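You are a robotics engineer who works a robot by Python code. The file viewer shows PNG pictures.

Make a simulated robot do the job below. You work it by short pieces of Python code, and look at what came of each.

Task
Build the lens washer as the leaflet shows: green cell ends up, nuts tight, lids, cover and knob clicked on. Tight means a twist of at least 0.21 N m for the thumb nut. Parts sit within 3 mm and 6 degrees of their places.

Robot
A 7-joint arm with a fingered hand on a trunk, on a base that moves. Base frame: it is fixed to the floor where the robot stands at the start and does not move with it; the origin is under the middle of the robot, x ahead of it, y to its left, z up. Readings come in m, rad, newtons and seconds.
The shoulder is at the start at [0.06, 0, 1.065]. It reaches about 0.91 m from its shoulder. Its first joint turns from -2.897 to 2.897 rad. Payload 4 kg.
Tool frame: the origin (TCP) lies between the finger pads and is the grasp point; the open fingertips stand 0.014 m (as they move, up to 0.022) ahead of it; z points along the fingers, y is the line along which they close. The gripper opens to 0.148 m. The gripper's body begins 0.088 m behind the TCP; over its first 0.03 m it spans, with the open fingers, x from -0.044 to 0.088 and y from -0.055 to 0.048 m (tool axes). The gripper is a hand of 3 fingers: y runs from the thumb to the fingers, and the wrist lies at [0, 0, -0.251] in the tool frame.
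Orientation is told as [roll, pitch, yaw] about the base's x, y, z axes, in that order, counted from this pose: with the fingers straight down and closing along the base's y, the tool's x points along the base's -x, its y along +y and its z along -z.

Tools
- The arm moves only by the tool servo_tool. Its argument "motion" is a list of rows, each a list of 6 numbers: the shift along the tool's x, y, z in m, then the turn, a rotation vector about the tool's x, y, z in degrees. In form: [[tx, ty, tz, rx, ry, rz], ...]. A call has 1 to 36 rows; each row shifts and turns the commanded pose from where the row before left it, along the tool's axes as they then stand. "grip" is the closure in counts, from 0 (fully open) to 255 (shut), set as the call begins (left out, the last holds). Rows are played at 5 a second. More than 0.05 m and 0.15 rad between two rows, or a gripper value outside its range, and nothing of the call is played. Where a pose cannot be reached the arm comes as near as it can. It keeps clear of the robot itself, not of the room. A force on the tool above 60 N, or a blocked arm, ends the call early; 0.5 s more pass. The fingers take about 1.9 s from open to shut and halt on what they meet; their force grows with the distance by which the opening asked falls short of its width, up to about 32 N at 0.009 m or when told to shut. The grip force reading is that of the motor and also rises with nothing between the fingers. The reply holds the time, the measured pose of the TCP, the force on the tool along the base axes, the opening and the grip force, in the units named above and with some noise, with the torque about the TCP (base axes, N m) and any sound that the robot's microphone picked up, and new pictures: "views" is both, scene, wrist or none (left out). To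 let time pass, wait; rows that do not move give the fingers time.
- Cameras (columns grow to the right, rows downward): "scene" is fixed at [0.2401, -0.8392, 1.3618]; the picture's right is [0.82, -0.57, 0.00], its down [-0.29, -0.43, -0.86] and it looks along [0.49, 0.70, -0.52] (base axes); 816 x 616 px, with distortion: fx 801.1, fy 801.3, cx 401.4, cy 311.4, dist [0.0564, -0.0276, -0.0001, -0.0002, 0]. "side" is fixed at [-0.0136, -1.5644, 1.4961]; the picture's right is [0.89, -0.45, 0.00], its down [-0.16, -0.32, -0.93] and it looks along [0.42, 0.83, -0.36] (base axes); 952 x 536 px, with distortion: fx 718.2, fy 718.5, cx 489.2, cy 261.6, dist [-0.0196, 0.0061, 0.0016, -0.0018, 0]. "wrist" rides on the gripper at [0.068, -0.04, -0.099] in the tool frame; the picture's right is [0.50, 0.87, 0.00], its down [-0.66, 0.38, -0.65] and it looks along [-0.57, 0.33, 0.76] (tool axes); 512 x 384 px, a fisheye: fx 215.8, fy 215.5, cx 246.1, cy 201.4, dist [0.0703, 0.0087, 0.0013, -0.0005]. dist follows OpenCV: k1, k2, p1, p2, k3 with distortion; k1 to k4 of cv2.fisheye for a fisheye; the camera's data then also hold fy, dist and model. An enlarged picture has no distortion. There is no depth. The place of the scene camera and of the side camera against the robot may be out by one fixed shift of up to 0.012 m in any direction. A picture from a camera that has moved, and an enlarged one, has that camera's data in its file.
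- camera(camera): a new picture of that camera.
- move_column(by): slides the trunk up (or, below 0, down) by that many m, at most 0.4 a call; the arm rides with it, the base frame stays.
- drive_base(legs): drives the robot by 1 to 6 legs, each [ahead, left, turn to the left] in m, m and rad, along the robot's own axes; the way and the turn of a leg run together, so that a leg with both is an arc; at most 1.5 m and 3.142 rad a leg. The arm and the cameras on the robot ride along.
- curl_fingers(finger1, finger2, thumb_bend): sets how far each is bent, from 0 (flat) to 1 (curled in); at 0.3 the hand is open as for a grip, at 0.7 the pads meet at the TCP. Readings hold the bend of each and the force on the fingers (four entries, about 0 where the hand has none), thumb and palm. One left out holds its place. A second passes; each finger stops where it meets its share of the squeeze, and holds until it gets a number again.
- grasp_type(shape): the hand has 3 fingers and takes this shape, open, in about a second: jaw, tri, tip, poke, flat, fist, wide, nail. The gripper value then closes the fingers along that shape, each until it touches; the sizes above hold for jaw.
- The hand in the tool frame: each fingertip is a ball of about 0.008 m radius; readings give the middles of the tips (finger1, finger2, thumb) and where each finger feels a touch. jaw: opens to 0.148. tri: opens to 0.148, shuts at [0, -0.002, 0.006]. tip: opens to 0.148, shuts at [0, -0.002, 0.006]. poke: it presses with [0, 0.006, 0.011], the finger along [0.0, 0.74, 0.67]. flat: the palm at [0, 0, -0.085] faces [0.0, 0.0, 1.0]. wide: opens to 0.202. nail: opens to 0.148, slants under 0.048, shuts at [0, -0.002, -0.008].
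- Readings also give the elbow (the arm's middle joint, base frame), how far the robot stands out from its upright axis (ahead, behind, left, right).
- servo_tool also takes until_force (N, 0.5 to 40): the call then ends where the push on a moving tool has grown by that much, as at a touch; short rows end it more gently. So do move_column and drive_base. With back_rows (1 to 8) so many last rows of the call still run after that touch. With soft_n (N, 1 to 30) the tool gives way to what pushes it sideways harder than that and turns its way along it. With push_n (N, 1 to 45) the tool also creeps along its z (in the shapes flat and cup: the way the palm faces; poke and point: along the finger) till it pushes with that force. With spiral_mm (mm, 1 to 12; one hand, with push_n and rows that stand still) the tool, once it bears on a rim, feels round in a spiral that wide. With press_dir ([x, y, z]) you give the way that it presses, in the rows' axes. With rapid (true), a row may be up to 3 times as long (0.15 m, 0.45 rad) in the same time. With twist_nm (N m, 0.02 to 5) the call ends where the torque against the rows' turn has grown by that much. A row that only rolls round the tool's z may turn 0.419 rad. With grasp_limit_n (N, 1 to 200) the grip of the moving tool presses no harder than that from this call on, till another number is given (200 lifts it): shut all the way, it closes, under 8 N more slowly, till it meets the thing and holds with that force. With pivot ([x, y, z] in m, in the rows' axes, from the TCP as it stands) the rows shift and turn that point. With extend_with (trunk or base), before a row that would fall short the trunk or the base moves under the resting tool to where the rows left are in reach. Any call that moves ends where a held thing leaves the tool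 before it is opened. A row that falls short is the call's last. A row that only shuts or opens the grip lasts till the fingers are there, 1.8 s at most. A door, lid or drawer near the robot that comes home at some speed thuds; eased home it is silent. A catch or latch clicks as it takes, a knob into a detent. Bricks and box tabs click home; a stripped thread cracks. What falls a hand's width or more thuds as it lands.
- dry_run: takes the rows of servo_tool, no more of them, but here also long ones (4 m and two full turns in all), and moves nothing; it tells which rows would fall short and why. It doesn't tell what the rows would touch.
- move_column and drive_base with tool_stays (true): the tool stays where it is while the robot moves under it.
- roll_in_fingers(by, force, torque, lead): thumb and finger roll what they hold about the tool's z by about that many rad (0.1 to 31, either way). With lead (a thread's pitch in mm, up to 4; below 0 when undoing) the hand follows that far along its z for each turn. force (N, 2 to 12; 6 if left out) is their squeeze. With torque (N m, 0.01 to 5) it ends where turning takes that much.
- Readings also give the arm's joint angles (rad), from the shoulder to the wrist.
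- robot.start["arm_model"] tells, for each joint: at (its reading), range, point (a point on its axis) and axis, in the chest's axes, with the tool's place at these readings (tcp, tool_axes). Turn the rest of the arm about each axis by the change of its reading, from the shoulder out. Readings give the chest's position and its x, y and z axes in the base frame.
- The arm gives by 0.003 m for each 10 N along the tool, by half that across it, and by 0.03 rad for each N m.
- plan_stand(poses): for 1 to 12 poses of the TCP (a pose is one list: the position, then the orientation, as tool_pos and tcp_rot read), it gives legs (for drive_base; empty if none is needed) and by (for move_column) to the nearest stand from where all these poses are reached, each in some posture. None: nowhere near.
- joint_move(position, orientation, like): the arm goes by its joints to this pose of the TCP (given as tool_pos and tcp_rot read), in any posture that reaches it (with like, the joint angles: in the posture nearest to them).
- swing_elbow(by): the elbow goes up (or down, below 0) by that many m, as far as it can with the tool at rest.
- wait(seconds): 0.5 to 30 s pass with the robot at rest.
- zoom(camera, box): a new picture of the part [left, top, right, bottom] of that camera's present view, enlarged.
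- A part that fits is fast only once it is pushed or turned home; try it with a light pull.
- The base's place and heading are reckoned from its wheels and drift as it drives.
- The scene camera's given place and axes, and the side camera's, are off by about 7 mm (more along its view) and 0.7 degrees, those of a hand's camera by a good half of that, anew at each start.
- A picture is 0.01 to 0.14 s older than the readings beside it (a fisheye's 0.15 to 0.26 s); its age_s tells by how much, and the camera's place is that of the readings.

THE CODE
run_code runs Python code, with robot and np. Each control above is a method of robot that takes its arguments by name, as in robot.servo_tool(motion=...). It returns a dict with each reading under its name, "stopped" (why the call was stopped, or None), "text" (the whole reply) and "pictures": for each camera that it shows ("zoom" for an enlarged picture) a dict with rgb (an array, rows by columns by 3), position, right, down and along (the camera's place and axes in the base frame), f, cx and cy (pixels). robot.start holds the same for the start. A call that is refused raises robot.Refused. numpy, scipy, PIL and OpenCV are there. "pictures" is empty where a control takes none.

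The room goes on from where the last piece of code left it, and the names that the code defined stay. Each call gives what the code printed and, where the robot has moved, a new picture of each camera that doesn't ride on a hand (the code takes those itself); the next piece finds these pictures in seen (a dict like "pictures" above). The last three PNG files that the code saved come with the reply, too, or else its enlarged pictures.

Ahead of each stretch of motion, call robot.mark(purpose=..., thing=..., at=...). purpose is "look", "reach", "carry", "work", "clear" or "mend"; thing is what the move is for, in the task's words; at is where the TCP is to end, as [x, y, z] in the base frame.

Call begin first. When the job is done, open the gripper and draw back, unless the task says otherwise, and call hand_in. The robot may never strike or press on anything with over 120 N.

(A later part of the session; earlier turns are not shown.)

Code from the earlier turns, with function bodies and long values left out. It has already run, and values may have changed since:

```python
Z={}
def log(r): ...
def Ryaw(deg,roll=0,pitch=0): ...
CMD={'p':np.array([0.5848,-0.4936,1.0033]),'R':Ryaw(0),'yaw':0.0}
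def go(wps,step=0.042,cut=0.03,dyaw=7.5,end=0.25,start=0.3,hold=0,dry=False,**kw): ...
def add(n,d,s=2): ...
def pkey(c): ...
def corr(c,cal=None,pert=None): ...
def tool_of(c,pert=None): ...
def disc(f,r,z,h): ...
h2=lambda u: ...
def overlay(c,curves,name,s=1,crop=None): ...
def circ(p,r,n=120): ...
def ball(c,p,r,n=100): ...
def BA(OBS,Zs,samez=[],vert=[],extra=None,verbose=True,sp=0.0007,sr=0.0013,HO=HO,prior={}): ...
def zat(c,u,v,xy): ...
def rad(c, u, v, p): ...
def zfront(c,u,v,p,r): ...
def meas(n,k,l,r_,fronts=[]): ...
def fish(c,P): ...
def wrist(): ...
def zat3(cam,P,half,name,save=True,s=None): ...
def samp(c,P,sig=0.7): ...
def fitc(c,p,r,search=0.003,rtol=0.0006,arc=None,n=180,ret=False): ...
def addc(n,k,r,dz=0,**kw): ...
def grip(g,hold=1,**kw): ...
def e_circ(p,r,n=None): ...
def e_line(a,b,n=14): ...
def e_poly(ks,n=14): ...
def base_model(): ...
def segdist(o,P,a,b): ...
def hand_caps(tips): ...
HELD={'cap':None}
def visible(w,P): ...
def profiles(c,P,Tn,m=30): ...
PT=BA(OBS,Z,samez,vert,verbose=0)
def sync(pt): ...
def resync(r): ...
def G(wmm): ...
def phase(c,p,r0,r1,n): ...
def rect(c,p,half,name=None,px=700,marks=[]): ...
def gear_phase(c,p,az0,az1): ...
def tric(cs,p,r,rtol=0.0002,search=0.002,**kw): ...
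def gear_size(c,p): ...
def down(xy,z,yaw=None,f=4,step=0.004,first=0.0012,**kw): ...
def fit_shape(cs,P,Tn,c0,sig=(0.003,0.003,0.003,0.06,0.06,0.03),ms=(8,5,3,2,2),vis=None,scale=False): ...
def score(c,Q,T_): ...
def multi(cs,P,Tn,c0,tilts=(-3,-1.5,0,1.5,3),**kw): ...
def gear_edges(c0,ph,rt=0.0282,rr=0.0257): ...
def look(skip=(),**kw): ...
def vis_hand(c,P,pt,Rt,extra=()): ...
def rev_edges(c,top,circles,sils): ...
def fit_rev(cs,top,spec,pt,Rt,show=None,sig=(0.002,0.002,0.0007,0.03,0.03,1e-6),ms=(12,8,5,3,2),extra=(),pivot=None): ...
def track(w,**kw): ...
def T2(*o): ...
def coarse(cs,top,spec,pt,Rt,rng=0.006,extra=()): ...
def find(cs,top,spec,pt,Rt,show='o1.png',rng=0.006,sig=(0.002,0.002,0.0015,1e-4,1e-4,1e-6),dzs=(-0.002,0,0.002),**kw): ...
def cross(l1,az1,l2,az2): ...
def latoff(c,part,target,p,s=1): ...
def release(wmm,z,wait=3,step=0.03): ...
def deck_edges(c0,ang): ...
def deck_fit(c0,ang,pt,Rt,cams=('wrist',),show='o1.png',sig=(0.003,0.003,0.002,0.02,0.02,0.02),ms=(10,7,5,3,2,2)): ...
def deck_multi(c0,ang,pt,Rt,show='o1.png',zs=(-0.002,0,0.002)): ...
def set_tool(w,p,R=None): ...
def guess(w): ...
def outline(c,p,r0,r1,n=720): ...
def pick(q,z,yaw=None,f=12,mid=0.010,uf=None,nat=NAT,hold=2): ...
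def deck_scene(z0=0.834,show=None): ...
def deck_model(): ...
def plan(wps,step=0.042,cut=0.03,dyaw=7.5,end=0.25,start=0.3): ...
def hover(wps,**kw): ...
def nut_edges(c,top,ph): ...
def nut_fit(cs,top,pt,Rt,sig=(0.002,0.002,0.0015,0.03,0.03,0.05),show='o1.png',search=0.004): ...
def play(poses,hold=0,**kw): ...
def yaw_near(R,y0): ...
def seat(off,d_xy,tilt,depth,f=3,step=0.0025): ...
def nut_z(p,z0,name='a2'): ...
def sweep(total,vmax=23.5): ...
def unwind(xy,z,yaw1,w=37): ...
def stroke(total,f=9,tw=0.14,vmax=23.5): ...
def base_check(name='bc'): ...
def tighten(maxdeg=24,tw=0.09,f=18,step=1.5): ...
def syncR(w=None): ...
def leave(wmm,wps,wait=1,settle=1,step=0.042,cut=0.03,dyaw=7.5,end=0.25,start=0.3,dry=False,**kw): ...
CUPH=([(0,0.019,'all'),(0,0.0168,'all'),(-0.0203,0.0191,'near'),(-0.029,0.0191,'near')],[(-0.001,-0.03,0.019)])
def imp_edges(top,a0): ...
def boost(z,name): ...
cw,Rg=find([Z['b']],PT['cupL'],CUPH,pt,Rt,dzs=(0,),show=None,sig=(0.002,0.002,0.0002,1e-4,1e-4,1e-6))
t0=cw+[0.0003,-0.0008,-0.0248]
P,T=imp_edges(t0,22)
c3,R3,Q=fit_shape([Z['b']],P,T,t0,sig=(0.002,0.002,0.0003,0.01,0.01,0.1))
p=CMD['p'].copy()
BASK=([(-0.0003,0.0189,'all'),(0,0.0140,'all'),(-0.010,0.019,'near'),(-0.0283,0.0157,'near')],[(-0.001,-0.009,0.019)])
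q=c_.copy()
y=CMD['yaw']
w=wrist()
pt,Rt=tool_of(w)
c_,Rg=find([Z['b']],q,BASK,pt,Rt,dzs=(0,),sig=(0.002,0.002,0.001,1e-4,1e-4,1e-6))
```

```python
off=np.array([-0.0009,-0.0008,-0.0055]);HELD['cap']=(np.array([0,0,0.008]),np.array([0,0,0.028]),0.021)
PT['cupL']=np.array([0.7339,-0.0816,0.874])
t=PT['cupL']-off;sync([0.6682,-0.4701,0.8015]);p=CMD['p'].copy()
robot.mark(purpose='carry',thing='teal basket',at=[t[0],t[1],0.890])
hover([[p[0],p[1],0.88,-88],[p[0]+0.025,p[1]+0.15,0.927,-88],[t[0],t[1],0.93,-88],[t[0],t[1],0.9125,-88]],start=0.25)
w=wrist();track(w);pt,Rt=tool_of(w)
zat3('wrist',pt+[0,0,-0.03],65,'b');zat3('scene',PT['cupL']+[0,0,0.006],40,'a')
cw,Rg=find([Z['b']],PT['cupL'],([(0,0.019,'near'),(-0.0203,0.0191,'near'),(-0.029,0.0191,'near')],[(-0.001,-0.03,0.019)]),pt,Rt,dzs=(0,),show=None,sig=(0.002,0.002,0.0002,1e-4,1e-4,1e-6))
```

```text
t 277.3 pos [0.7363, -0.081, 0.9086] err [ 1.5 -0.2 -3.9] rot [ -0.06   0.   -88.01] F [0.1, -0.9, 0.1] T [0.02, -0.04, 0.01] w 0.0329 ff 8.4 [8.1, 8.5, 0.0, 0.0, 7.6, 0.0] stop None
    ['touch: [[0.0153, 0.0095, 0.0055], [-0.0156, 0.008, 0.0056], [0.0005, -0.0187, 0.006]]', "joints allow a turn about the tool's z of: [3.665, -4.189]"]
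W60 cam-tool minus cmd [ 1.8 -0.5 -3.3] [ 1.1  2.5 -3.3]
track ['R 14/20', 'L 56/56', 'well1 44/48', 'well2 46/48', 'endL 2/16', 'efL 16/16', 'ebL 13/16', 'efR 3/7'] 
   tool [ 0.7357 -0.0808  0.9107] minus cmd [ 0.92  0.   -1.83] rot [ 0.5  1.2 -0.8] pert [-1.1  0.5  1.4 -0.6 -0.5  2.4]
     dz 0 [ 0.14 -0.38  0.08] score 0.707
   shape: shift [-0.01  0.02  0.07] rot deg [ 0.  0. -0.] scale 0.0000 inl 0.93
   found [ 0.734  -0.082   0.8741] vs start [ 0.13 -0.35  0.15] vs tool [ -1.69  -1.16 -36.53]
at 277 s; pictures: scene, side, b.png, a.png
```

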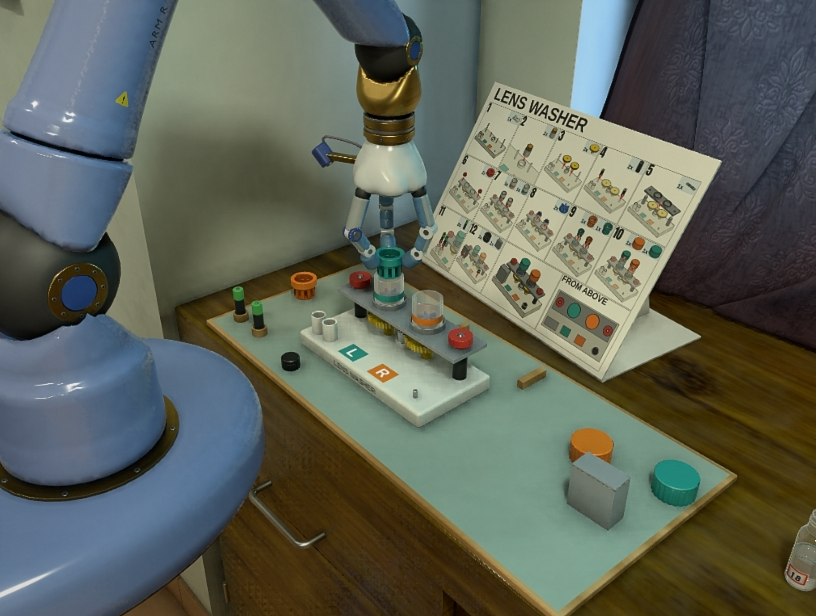

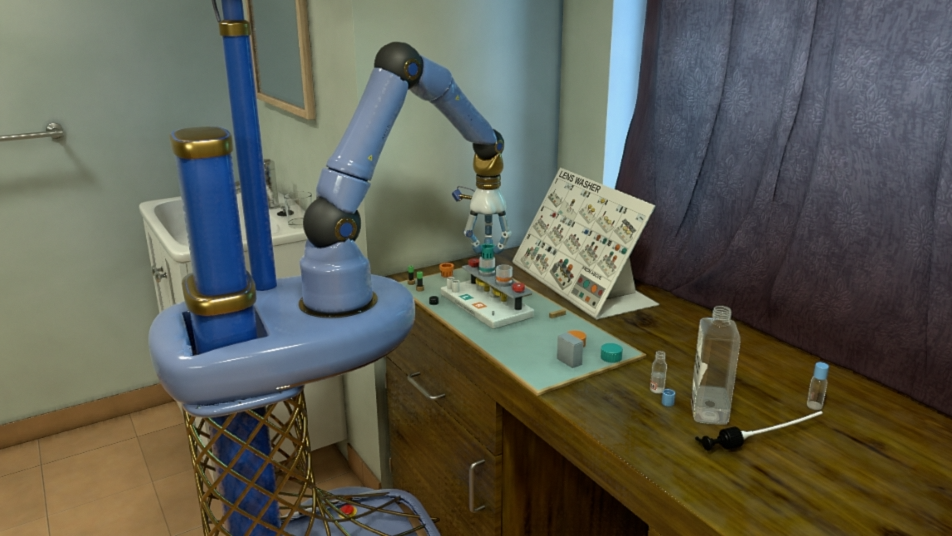

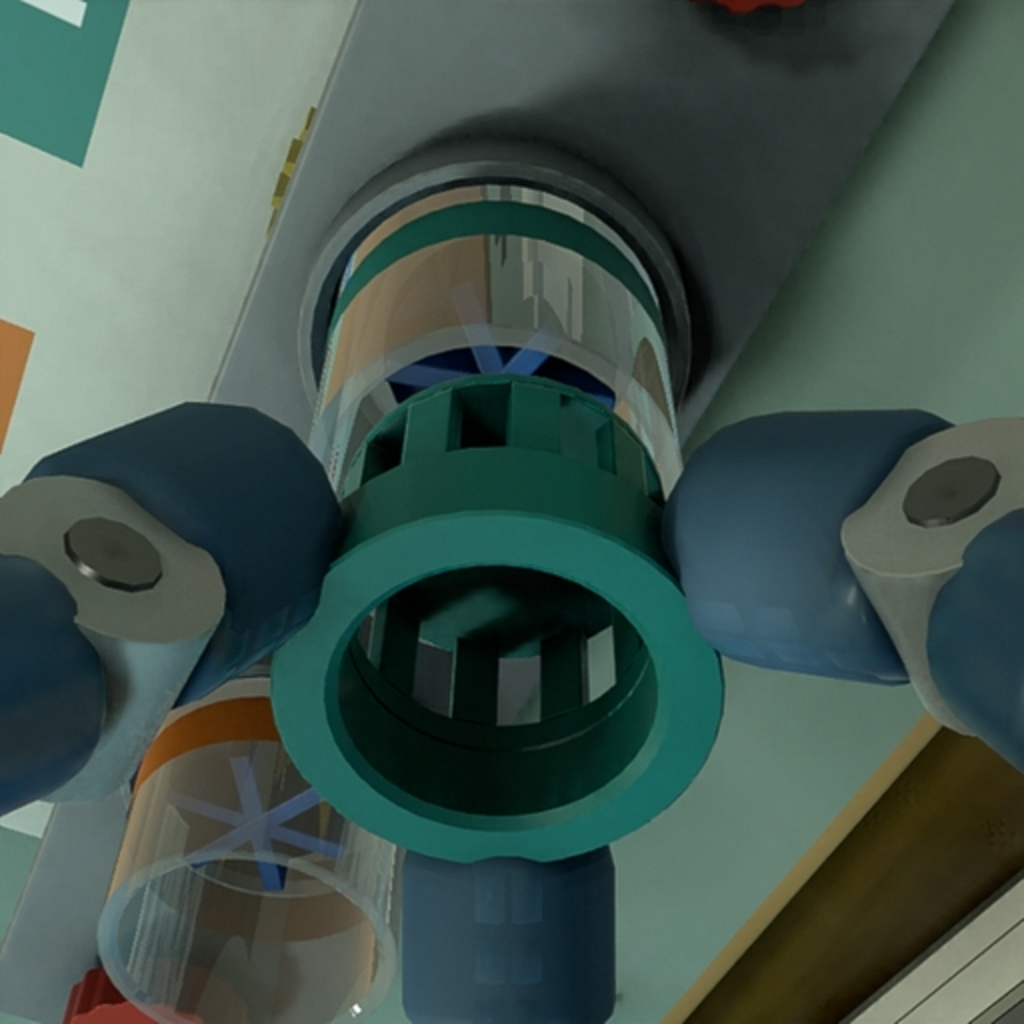

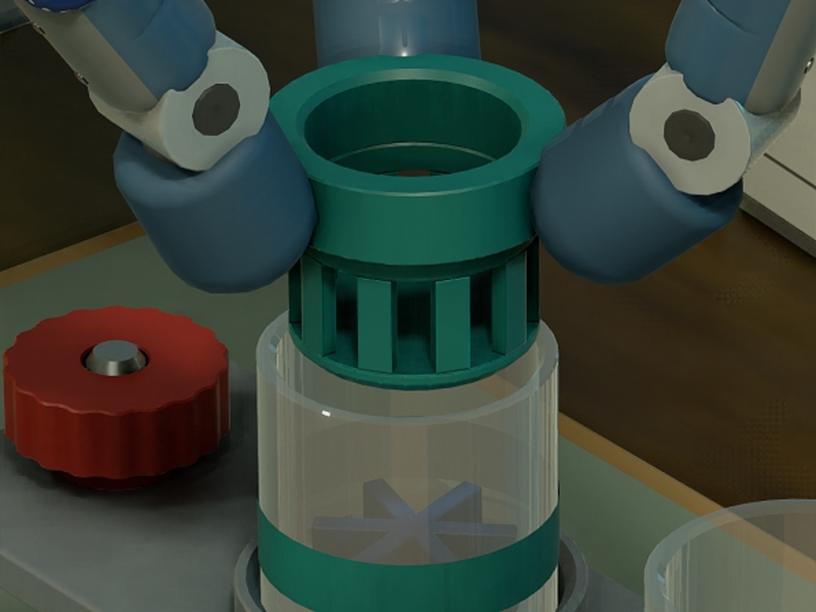

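```python
p=CMD['p'].copy()
r=down([p[0]-0.0005,p[1]+0.0004],p[2]-0.025,f=3,first=0.0006)
w=wrist();guess(w);pt,Rt=tool_of(w);print(pt)
zat3('wrist',pt+[0,0,-0.03],65,'b');zat3('scene',PT['cupL']+[0,0,-0.008],40,'a')
```

```text
t 279.5 pos [0.7351, -0.0815, 0.8882] err [ 0.8 -1.1  0.7] rot [ -0.06   0.   -88.01] F [-0.2, -0.3, 2.0] T [-0.01, 0.01, -0.01] w 0.0332 ff 9.2 [8.6, 9.1, 0.0, 0.0, 8.2, 0.0] stop stopped in row 8: the force on the tool changed by as much as was asked; the commanded pose now lies on the row's line, as far along as the tool got
    ['touch: [[0.0152, 0.009, 0.0055], [-0.016, 0.009, 0.0058], [0.0001, -0.0188, 0.006]]', "joints allow a turn about the tool's z of: [3.665, -4.189]", "stopped in row 8: the force on the tool changed by as much as was asked; the commanded pose now lies on the row's line, as far along as the tool got"]
W61 cam-tool minus cmd [-1.1 -0.5 -0.6] [-2.1  2.2 -1.8]
[ 0.7342 -0.0812  0.8894]
at 280 s; pictures: scene, side, b.png, a.png
```

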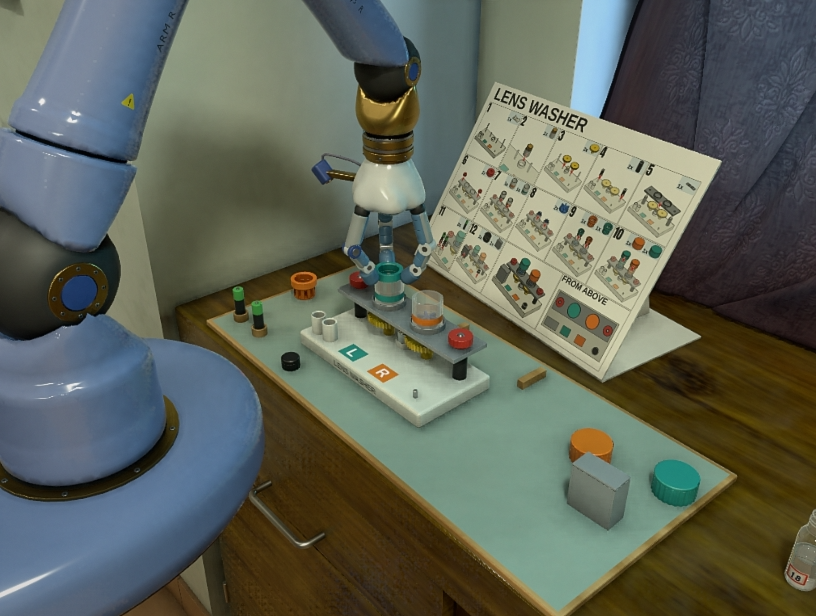

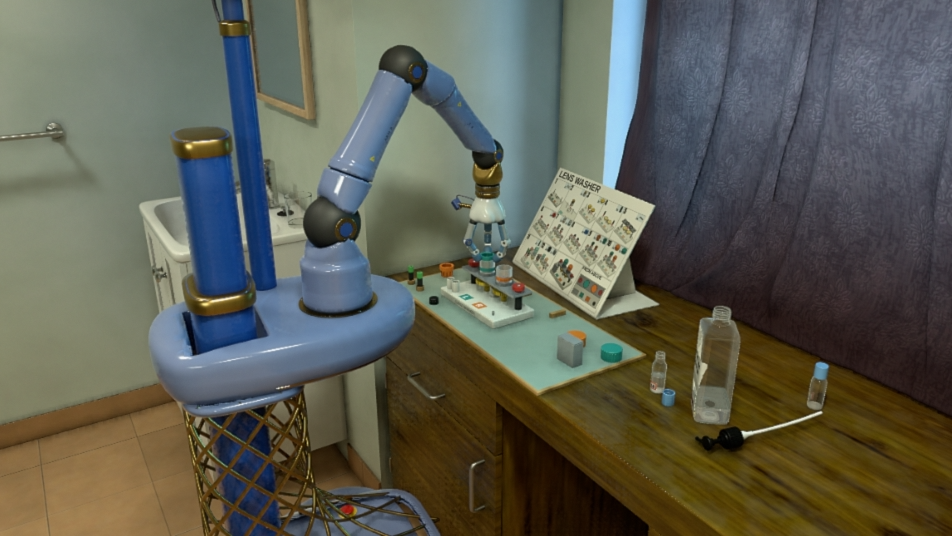

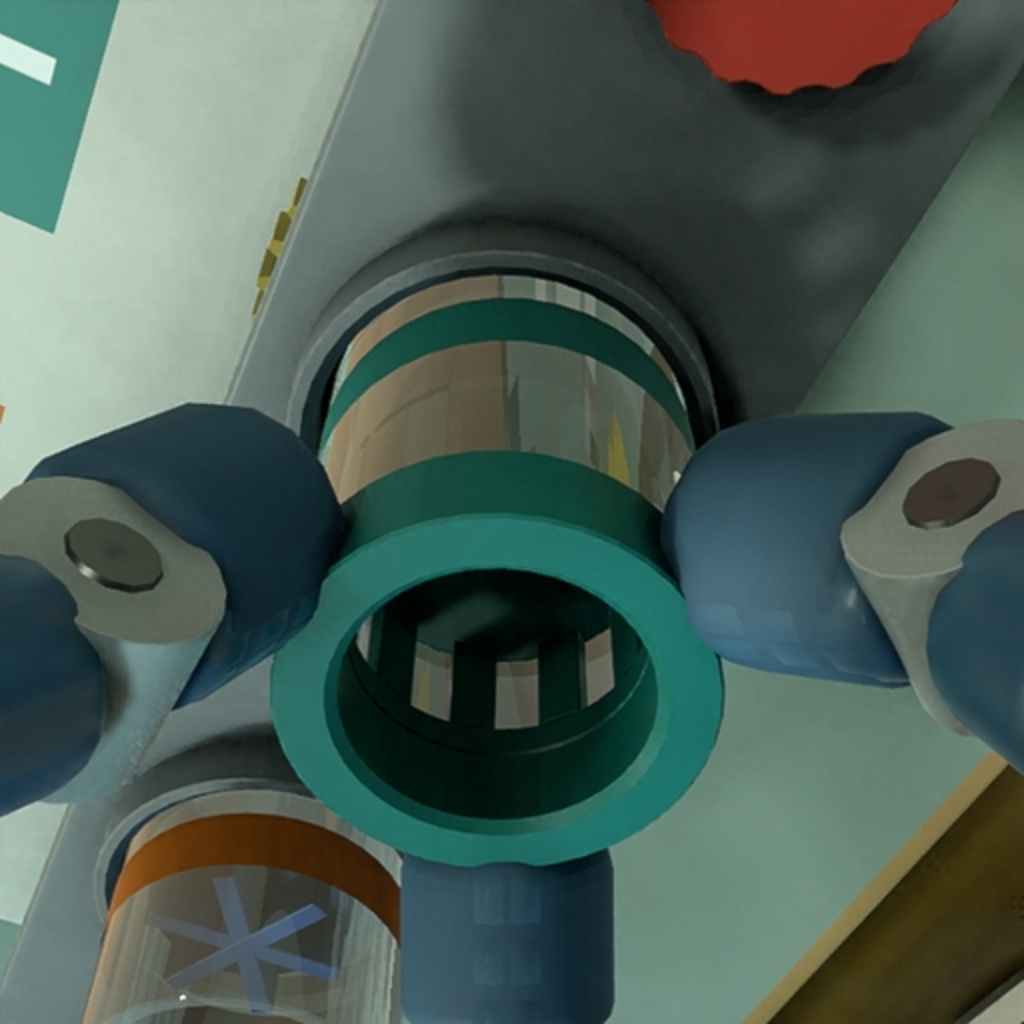

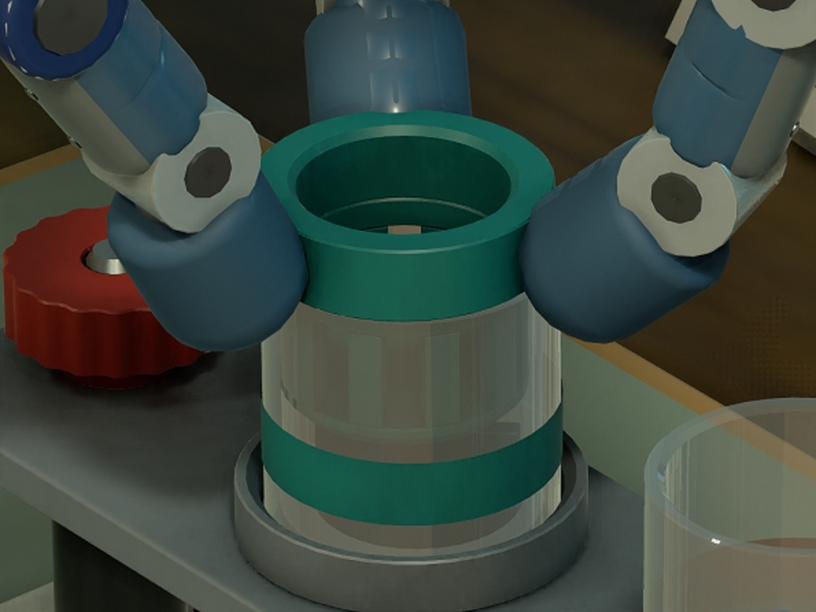

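```python
sync([0.7343,-0.0811,0.8892]);p=CMD['p'].copy()
robot.mark(purpose='clear',thing='teal basket',at=[p[0],p[1],0.918])
release(48,0.918,wait=1)
q=PT['baskO']
robot.mark(purpose='reach',thing='orange basket',at=[q[0],q[1],0.80])
hover([[p[0]-0.003,p[1]+0.02,0.924,-84],[q[0],q[1],0.905,-48],[q[0],q[1],0.827,-48]])
w=wrist();guess(w);pt,Rt=tool_of(w)
zat3('wrist',q-[0,0,0.01],55,'b',save=False);zat3('scene',q-[0,0,0.012],35,'a',save=False)
BASK=([(-0.0003,0.0189,'all'),(0,0.0143,'all'),(-0.0105,0.019,'near'),(-0.0287,0.0157,'near')],[(-0.001,-0.009,0.019)])
c_,Rg=find([Z['b']],q,BASK,pt,Rt,dzs=(0,),sig=(0.002,0.002,0.001,1e-4,1e-4,1e-6),show='o2.png')
c2,Rg=find([Z['b'],Z['a']],q,BASK,pt,Rt)
```

```text
t 281.5 pos [0.7357, -0.0805, 0.9152] err [ 1.4  0.6 -2.8] rot [  0.     0.   -88.01] F [-0.5, 0.3, 0.2] T [0.01, -0.02, 0.02] w 0.0465 ff 0.1 [0.0, 0.0, 0.1, 0.0, 0.1, 0.1] stop None
    ["joints allow a turn about the tool's z of: [3.665, -4.189]"]
t 284.5 pos [0.708, 0.1056, 0.8255] err [ 2.7  0.9 -1.5] rot [  0.    -0.11 -48.3 ] F [-0.5, -0.2, 0.3] T [0.03, 0.0, 0.04] w 0.0466 ff 0.0 [0.1, 0.0, 0.0, 0.0, 0.0, 0.0] stop None
    ["joints allow a turn about the tool's z of: [3.84, -3.665]"]
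W62 cam-tool minus cmd [ 1.1  0.4 -2.2] [-1.3 -0.2 -5.9]
     dz 0 [-0.27 -1.7   0.67] score 0.481
   shape: shift [-0.02  0.01  0.04] rot deg [0. 0. 0.] scale 0.0000 inl 0.76
   found [0.7051 0.103  0.7965] vs start [-0.29 -1.69  0.71] vs tool [ -2.19  -2.32 -29.91]
     dz -0.002 [ 1.39  3.04 -2.23] score 0.672
     dz 0 [-0.24 -1.71  0.54] score 0.838
     dz 0.002 [-0.91 -1.54  1.45] score 0.753
   shape: shift [-0.06  0.01  0.08] rot deg [0. 0. 0.] scale -0.0000 inl 0.67
   found [0.705  0.103  0.7964] vs start [-0.3  -1.7   0.62] vs tool [ -2.2   -2.33 -30.  ]
at 285 s; pictures: scene, side, o2.png, o1.png
```

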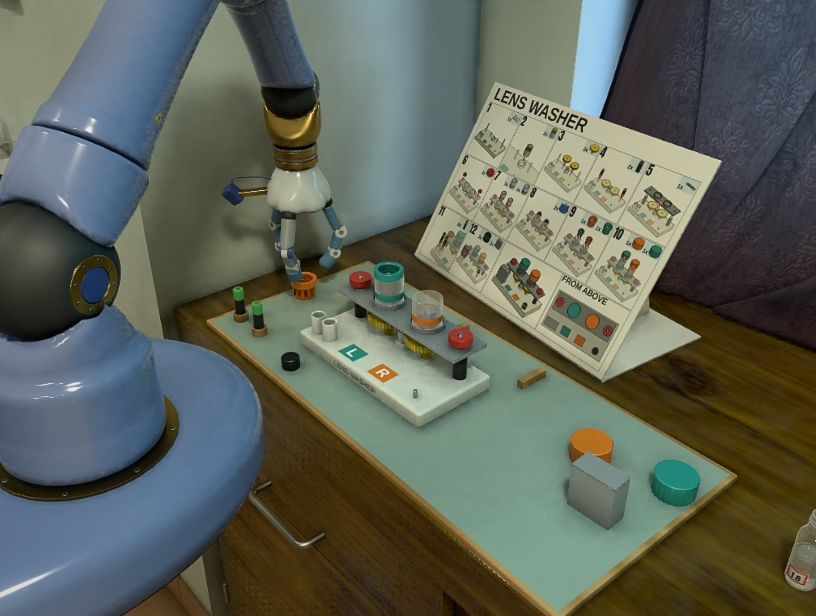

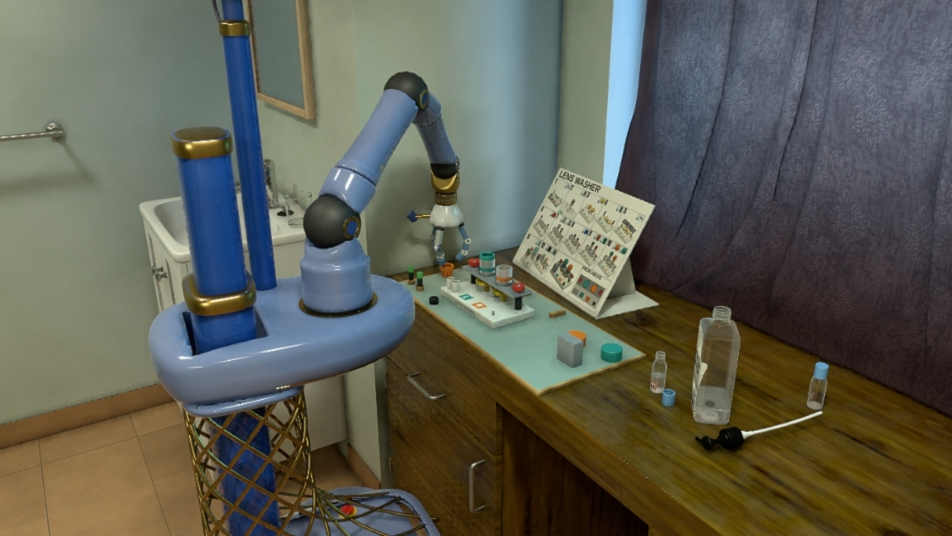

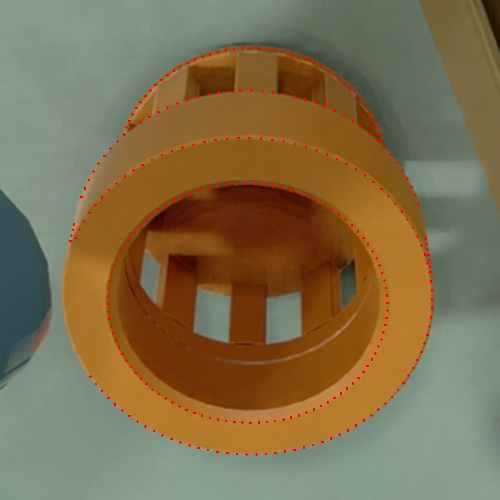

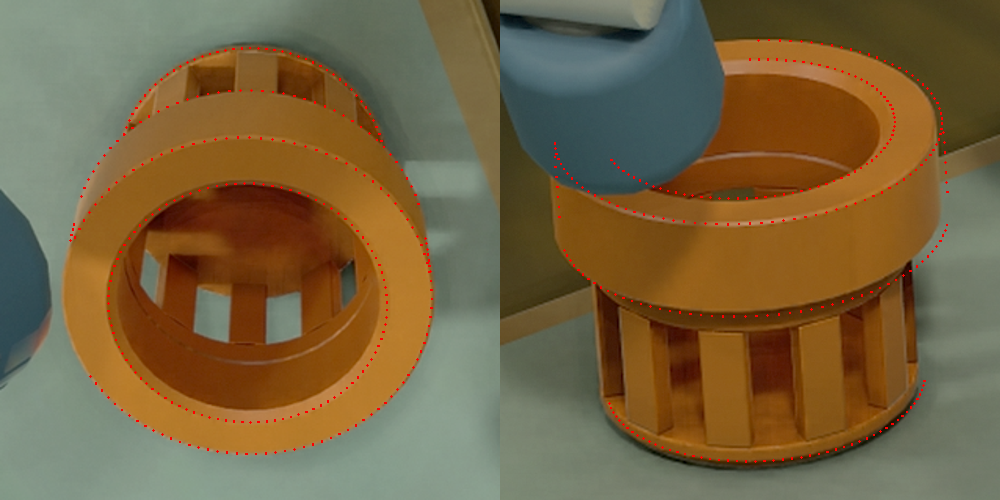

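```python
q=c_.copy();sync(q-(c_-pt));syncR(w);y=CMD['yaw'];print(y)
q2=q.copy();q2[:2]=CMD['p'][:2]+0.8*(q[:2]-CMD['p'][:2])
r=pick(q2,q[2]+0.0042,f=9,nat=np.array([0,0.0004,0]))
w=wrist();guess(w);pt,Rt=tool_of(w)
zat3('wrist',q-[0,0,0.01],70,'b',save=False)
c_,Rg=find([Z['b']],q,BASK,pt,Rt,dzs=(0,),sig=(0.002,0.002,0.001,1e-4,1e-4,1e-6))
print(pt,CMD['p'],Rt.T@(c_-pt)*1000)
```

```text
-48.318312405876334
t 285.8 pos [0.7055, 0.103, 0.7985] err [ 0.3 -0.2 -2.2] rot [  0.    -0.11 -48.3 ] F [-0.2, 0.1, 0.5] T [-0.02, 0.03, 0.0] w 0.0466 ff 0.1 [0.0, 0.0, 0.1, 0.0, 0.0, 0.0] stop None
    ["joints allow a turn about the tool's z of: [3.84, -3.665]"]
t 287.0 pos [0.7055, 0.1029, 0.7986] err [ 0.3 -0.3 -2.1] rot [  0.    -0.11 -48.3 ] F [0.0, -1.2, 0.8] T [0.01, -0.02, 0.0] w 0.035 ff 9.0 [7.6, 7.6, 0.1, 0.0, 7.4, 0.1] stop None
    ['mean force: [-0.1, 0.0, 0.21]', 'touch: [[0.0159, 0.0105, 0.0051], [-0.0169, 0.0074, 0.006], [0.001, -0.0192, 0.0057]]', "joints allow a turn about the tool's z of: [3.84, -3.665]"]
   tips r [24.2 23.8 23.9] z [4.8 5.6 4. ] centre [0.23 0.09] dia 32.0
W63 cam-tool minus cmd [-1.8 -0.9 -1.4] [-2.6 -0.6  0.3]
     dz 0 [-0.38 -0.75  0.89] score 0.511
   shape: shift [-0.1   0.03  0.13] rot deg [0. 0. 0.] scale 0.0000 inl 0.92
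   found [0.7046 0.1023 0.7975] vs start [-0.48 -0.72  1.02] vs tool [ 0.15 -0.3  -2.63]
[0.7044 0.1026 0.8001] [0.7052 0.1032 0.8007] [-0.3169 -0.0894  2.6262]
at 287 s; pictures: scene, side, o1.png
```

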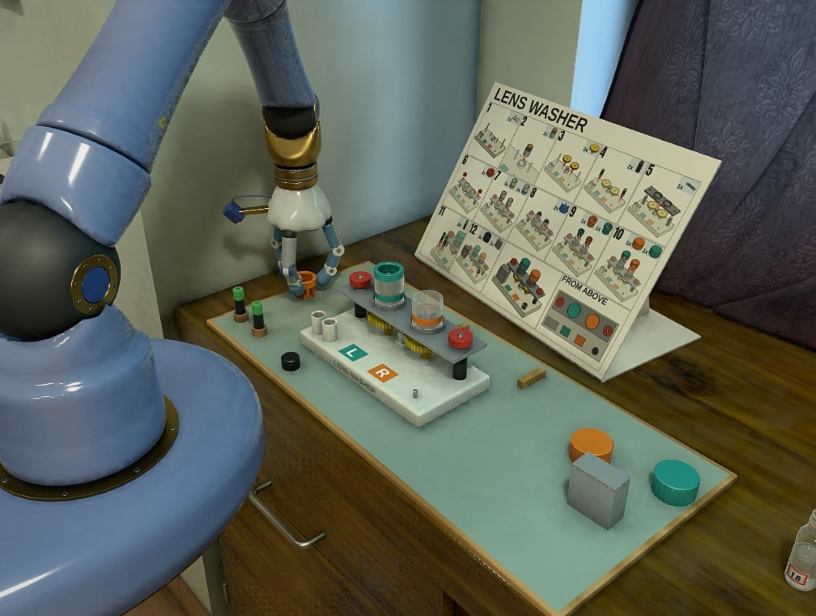

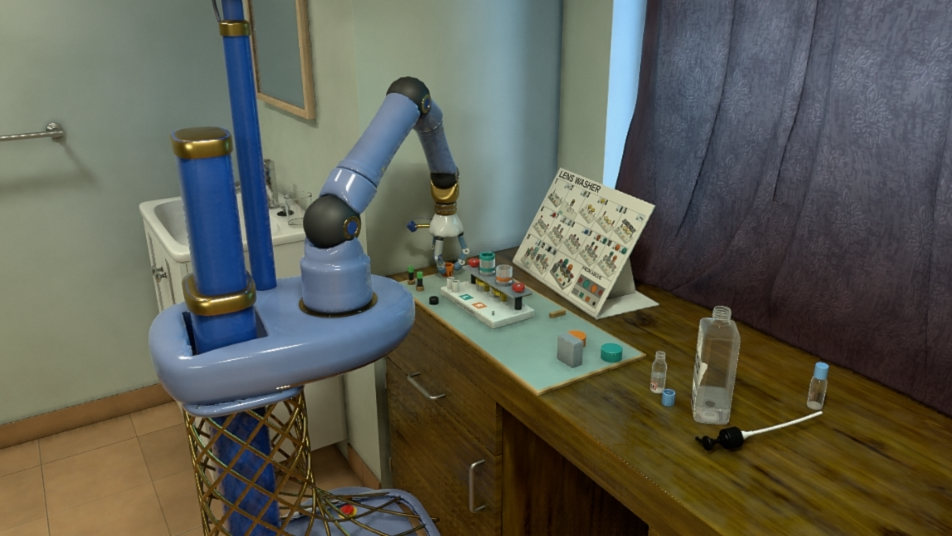

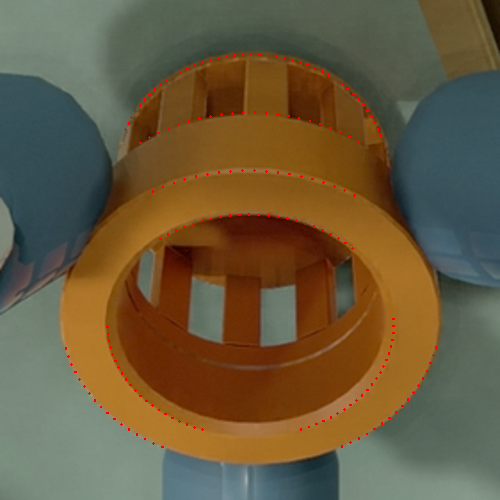

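```python
offt=Rt.T@(c_-pt);off=Ryaw(-88)@offt;HELD['cap']=(np.array([0,0,0.006]),np.array([0,0,0.026]),0.021)
t=PT['cupR']-off;sync([0.7048,0.1028,0.7997]);p=CMD['p'].copy();y=CMD['yaw']
robot.mark(purpose='carry',thing='orange basket',at=[t[0],t[1],0.888])
hover([[p[0],p[1],0.90,y],[p[0]+0.012,p[1]-0.085,0.936,-66],[t[0],t[1],0.936,-88],[t[0],t[1],0.9115,-88]],start=0.25)
w=wrist();track(w);pt,Rt=tool_of(w)
zat3('wrist',pt+[0,0,-0.03],65,'b');zat3('scene',PT['cupR']+[0,0,0.006],40,'a')
CUPN=([(0,0.019,'near'),(-0.0203,0.0191,'near'),(-0.029,0.0191,'near')],[(-0.001,-0.03,0.019)])
cw,Rg=find([Z['b']],PT['cupR'],CUPN,pt,Rt,dzs=(0,),show=None,sig=(0.002,0.002,0.0002,1e-4,1e-4,1e-6))
cb,Rg=find([Z['b']],pt+off,BASK,pt,Rt,dzs=(0,),show=None,sig=(0.002,0.002,0.0005,1e-4,1e-4,1e-6));print((cb-cw)*1000)
```

```text
t 290.7 pos [0.7436, -0.1546, 0.9116] err [1.5 0.3 0.1] rot [ -0.29   0.   -87.72] F [-0.2, 0.5, -0.5] T [-0.01, 0.01, -0.02] w 0.0346 ff 9.2 [7.9, 7.5, 0.0, 0.0, 7.6, 0.1] stop None
    ['touch: [[0.016, 0.0075, 0.0047], [-0.0165, 0.0086, 0.0061], [0.0011, -0.0186, 0.0051]]', "joints allow a turn about the tool's z of: [3.84, -4.014]"]
W64 cam-tool minus cmd [0.9 0.  0.3] [-1.2  6.   3.8]
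track ['R 43/56', 'L 56/56', 'pin 12/16', 'efL 0/6', 'ebL 1/16'] 
   tool [ 0.7429 -0.1554  0.9116] minus cmd [ 0.83 -0.52  0.1 ] rot [-0.8  0.9 -0.4] pert [-0.2 -0.6 -0.2  0.2 -0.7  0.2]
     dz 0 [-0.04 -0.34 -0.02] score 0.713
   shape: shift [ 0.   -0.01 -0.02] rot deg [0. 0. 0.] scale -0.0000 inl 0.94
   found [ 0.742  -0.1556  0.874 ] vs start [-0.04 -0.35 -0.05] vs tool [ -0.95  -0.15 -37.65]
     dz 0 [-0.48  0.78  0.84] score 0.601
   shape: shift [-0.04  0.07  0.12] rot deg [ 0. -0. -0.] scale 0.0000 inl 0.88
   found [ 0.7423 -0.1549  0.9099] vs start [-0.52  0.86  0.96] vs tool [-0.6   0.54 -1.67]
[ 0.3514  0.6867 35.9813]
at 291 s; pictures: scene, side, b.png, a.png
```

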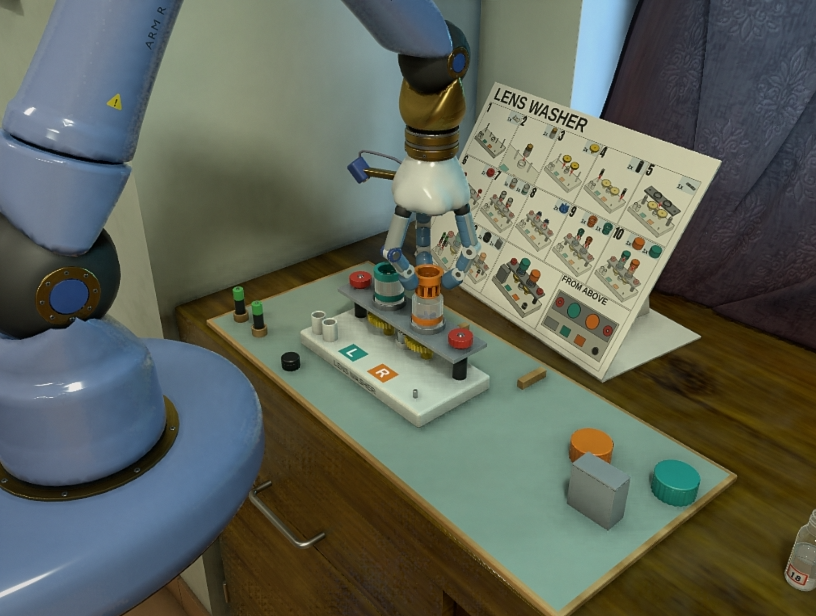

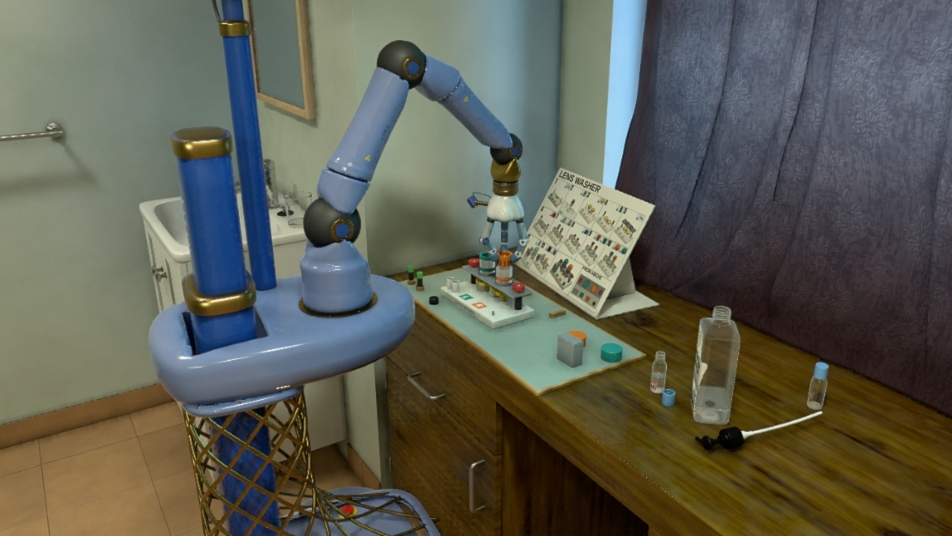

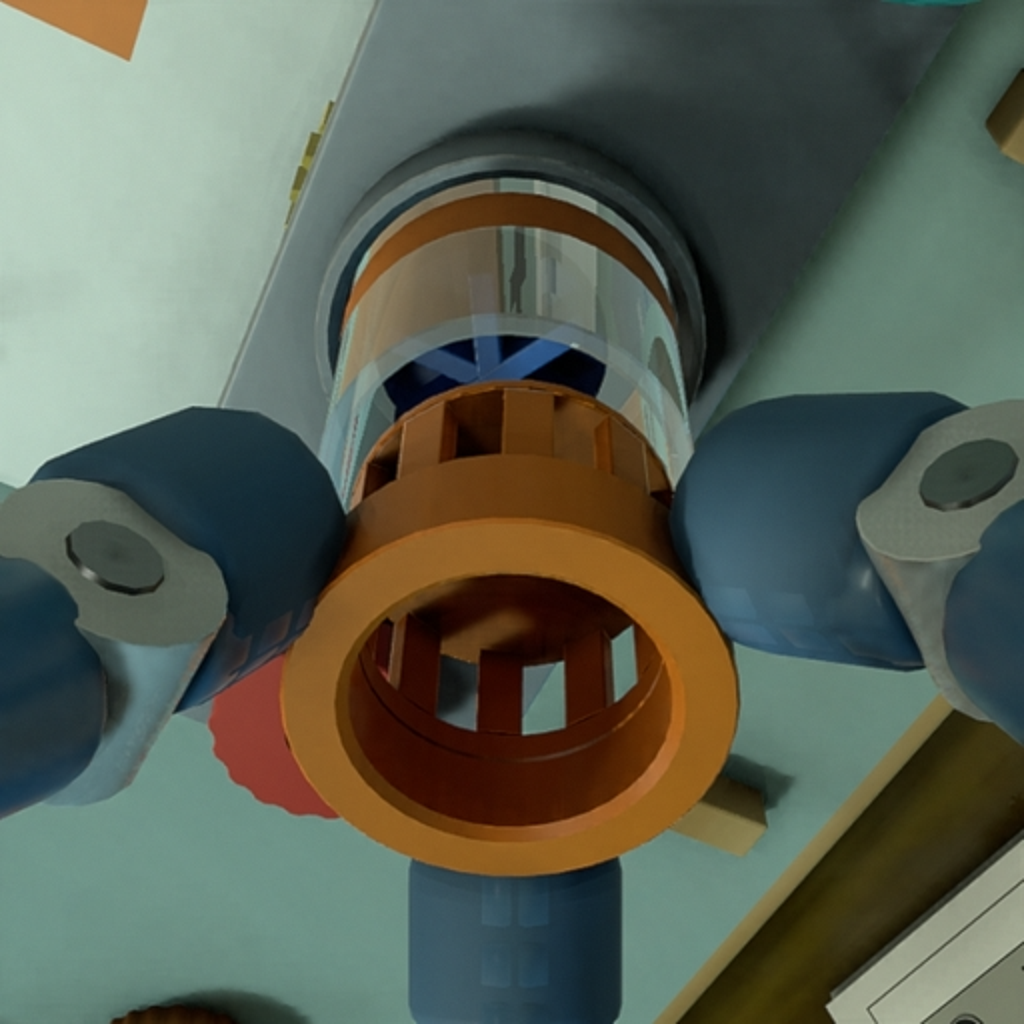

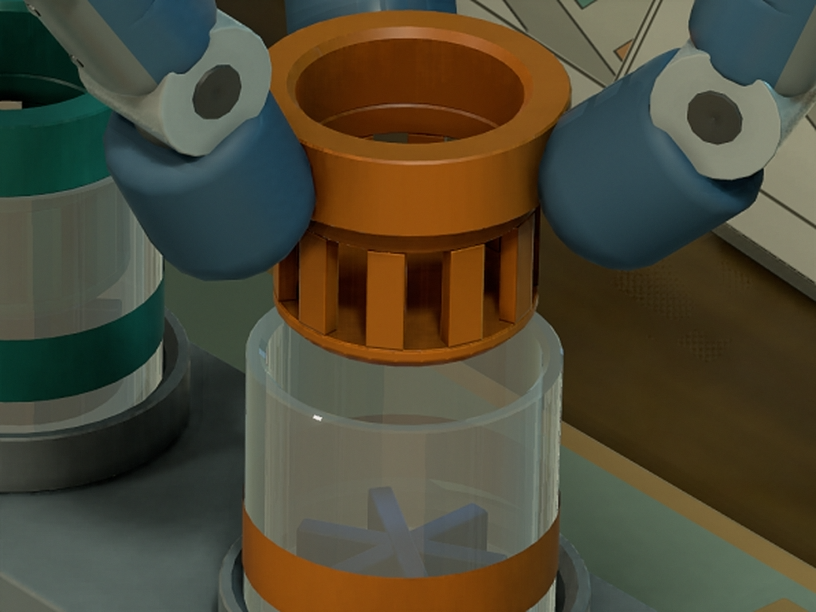

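```python
p=CMD['p'].copy()
r=down([p[0]-0.0002,p[1]-0.0002],p[2]-0.029,f=3,first=0.001)
w=wrist();guess(w);pt,Rt=tool_of(w);print(pt)
zat3('wrist',pt+[0,0,-0.03],65,'b');zat3('scene',PT['cupR']+[0,0,-0.008],40,'a')
zat3('scene',PT['lidT']+[0,0,-0.01],45,'c')
```

```text
t 293.1 pos [0.7421, -0.1535, 0.8859] err [0.2 1.6 3.4] rot [ -0.29   0.   -87.72] F [-0.9, -0.3, 1.8] T [-0.02, 0.0, 0.01] w 0.0347 ff 8.9 [7.6, 7.4, 0.0, 0.1, 7.6, 0.1] stop stopped in row 9: the force on the tool changed by as much as was asked; the commanded pose now lies on the row's line, as far along as the tool got
    ['touch: [[0.0165, 0.009, 0.0048], [-0.0157, 0.0077, 0.0053], [0.001, -0.0187, 0.0055]]', "joints allow a turn about the tool's z of: [3.84, -4.014]", "stopped in row 9: the force on the tool changed by as much as was asked; the commanded pose now lies on the row's line, as far along as the tool got"]
W65 cam-tool minus cmd [ 0.4 -0.1 -0.3] [-2.7  5.7  2.7]
[ 0.7422 -0.1543  0.8872]
at 293 s; pictures: scene, side, b.png, a.png, c.png
```

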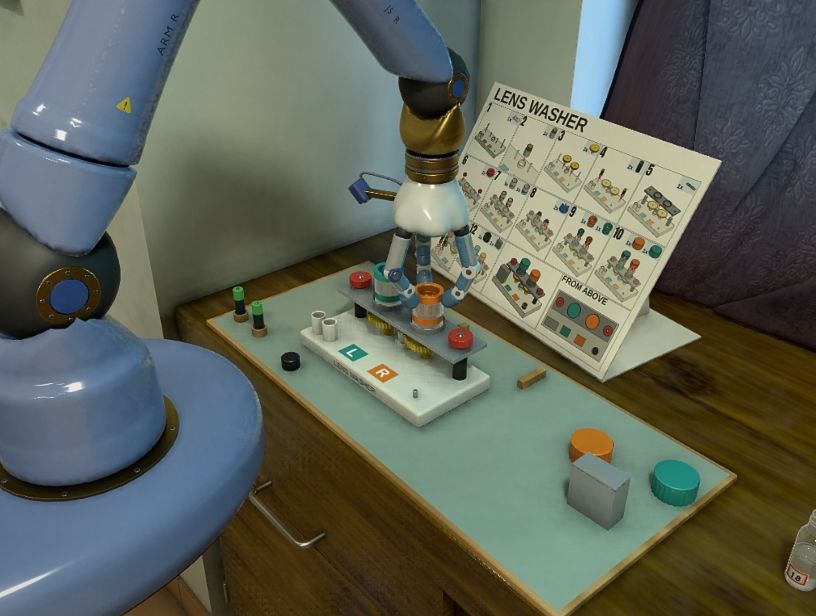

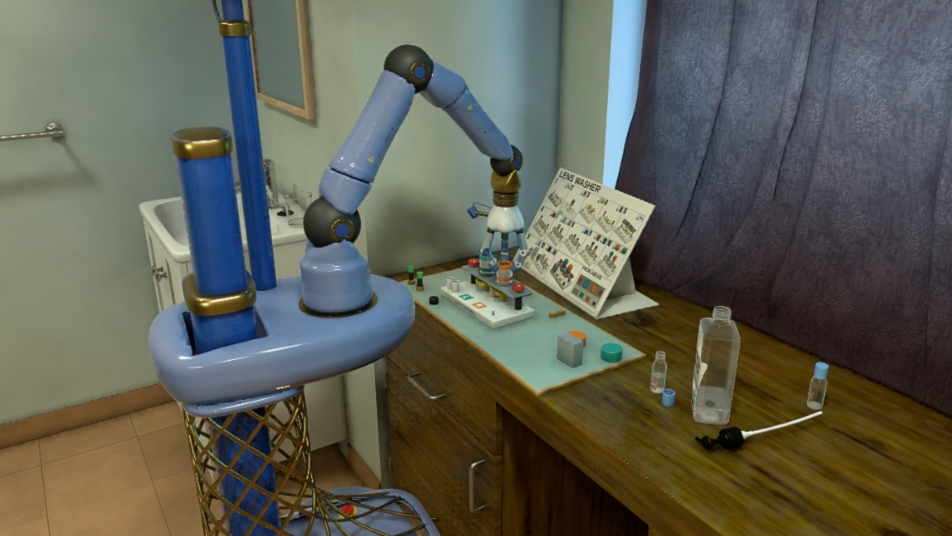

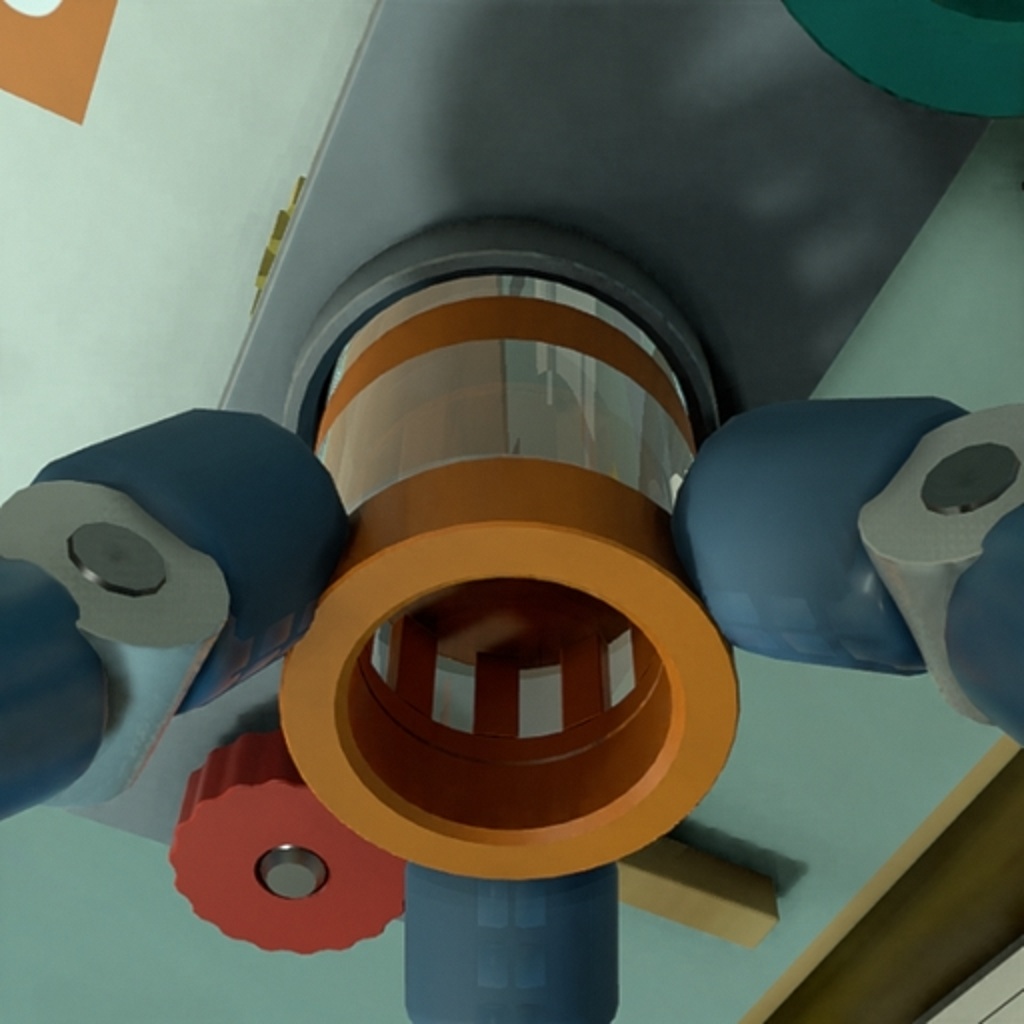

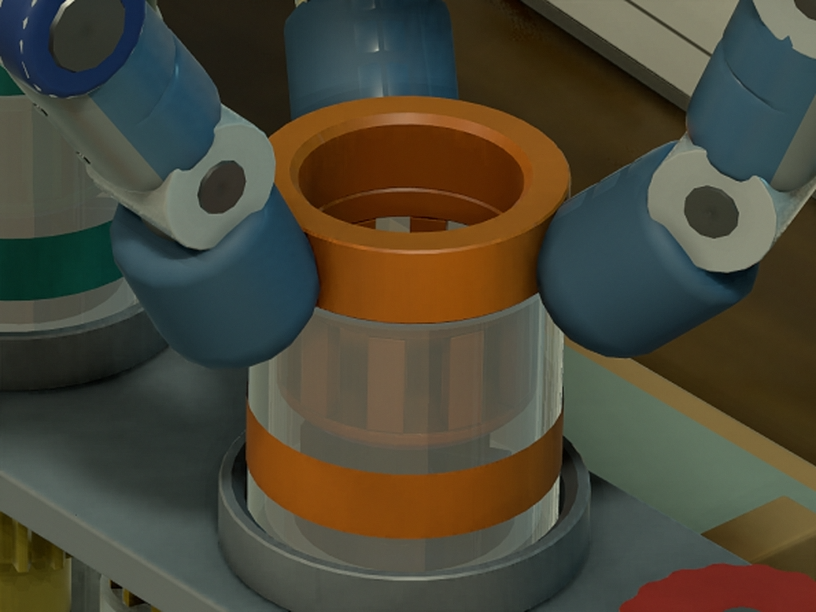

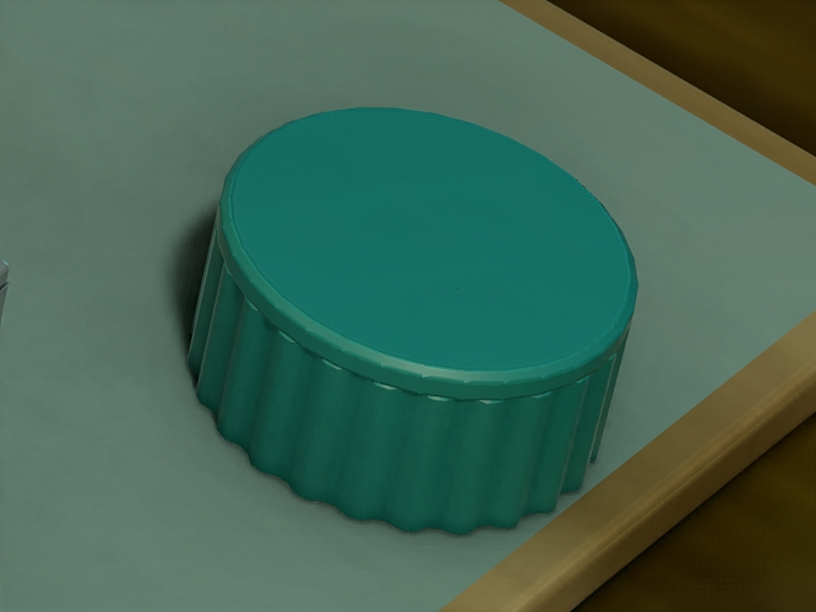

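```python
sync([0.7422,-0.1546,0.8868]);syncR(w);p=CMD['p'].copy();y=CMD['yaw'];print(y)
robot.mark(purpose='clear',thing='orange basket',at=[p[0],p[1],0.916])
release(48,0.916,wait=1)
q=PT['lidT']
robot.mark(purpose='reach',thing='teal lid',at=[q[0],q[1],0.792])
hover([[p[0]+0.005,p[1]-0.02,0.92,y],[0.81,-0.41,0.905,-60],[q[0],q[1],0.865,-55],[q[0],q[1],0.82,-55]],grip=G(56))
w=wrist();guess(w);pt,Rt=tool_of(w)
zat3('wrist',q-[0,0,0.008],60,'b');zat3('scene',q-[0,0,0.008],55,'a')
LID=([(0,0.0212,'all'),(-0.0032,0.0226,'near')],[(-0.005,-0.021,0.0225)])
c_,Rg=find([Z['b']],q,LID,pt,Rt,dzs=(0,),sig=(0.002,0.002,0.0005,1e-4,1e-4,1e-6))
```

```text
-87.7826159630194
t 295.2 pos [0.7429, -0.1539, 0.9159] err [ 0.7  0.7 -0.1] rot [  0.52  -0.06 -87.78] F [0.2, -0.1, 0.2] T [0.01, 0.01, -0.03] w 0.0474 ff 0.1 [0.1, 0.0, 0.0, 0.0, 0.1, 0.0] stop None
    ["joints allow a turn about the tool's z of: [3.84, -4.014]"]
t 298.5 pos [0.8299, -0.478, 0.8198] err [ 1.4  0.1 -0.2] rot [  0.46  -0.06 -55.06] F [0.0, -0.9, 0.7] T [-0.03, 0.01, 0.0] w 0.0558 ff 0.0 [0.0, 0.1, 0.1, 0.0, 0.1, 0.1] stop None
    ["joints allow a turn about the tool's z of: [4.712, -2.443]"]
W66 cam-tool minus cmd [ 0.8 -0.9 -0.4] [ 1.3 -6.3 -2.8]
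     dz 0 [ 1.53 -0.07  0.1 ] score 0.382
   shape: shift [-0.02  0.01  0.04] rot deg [-0.  0.  0.] scale 0.0000 inl 0.68
   found [ 0.83   -0.4782  0.7894] vs start [ 1.51 -0.06  0.14] vs tool [  0.43   0.35 -31.5 ]
at 298 s; pictures: scene, side, b.png, a.png, o1.png
```

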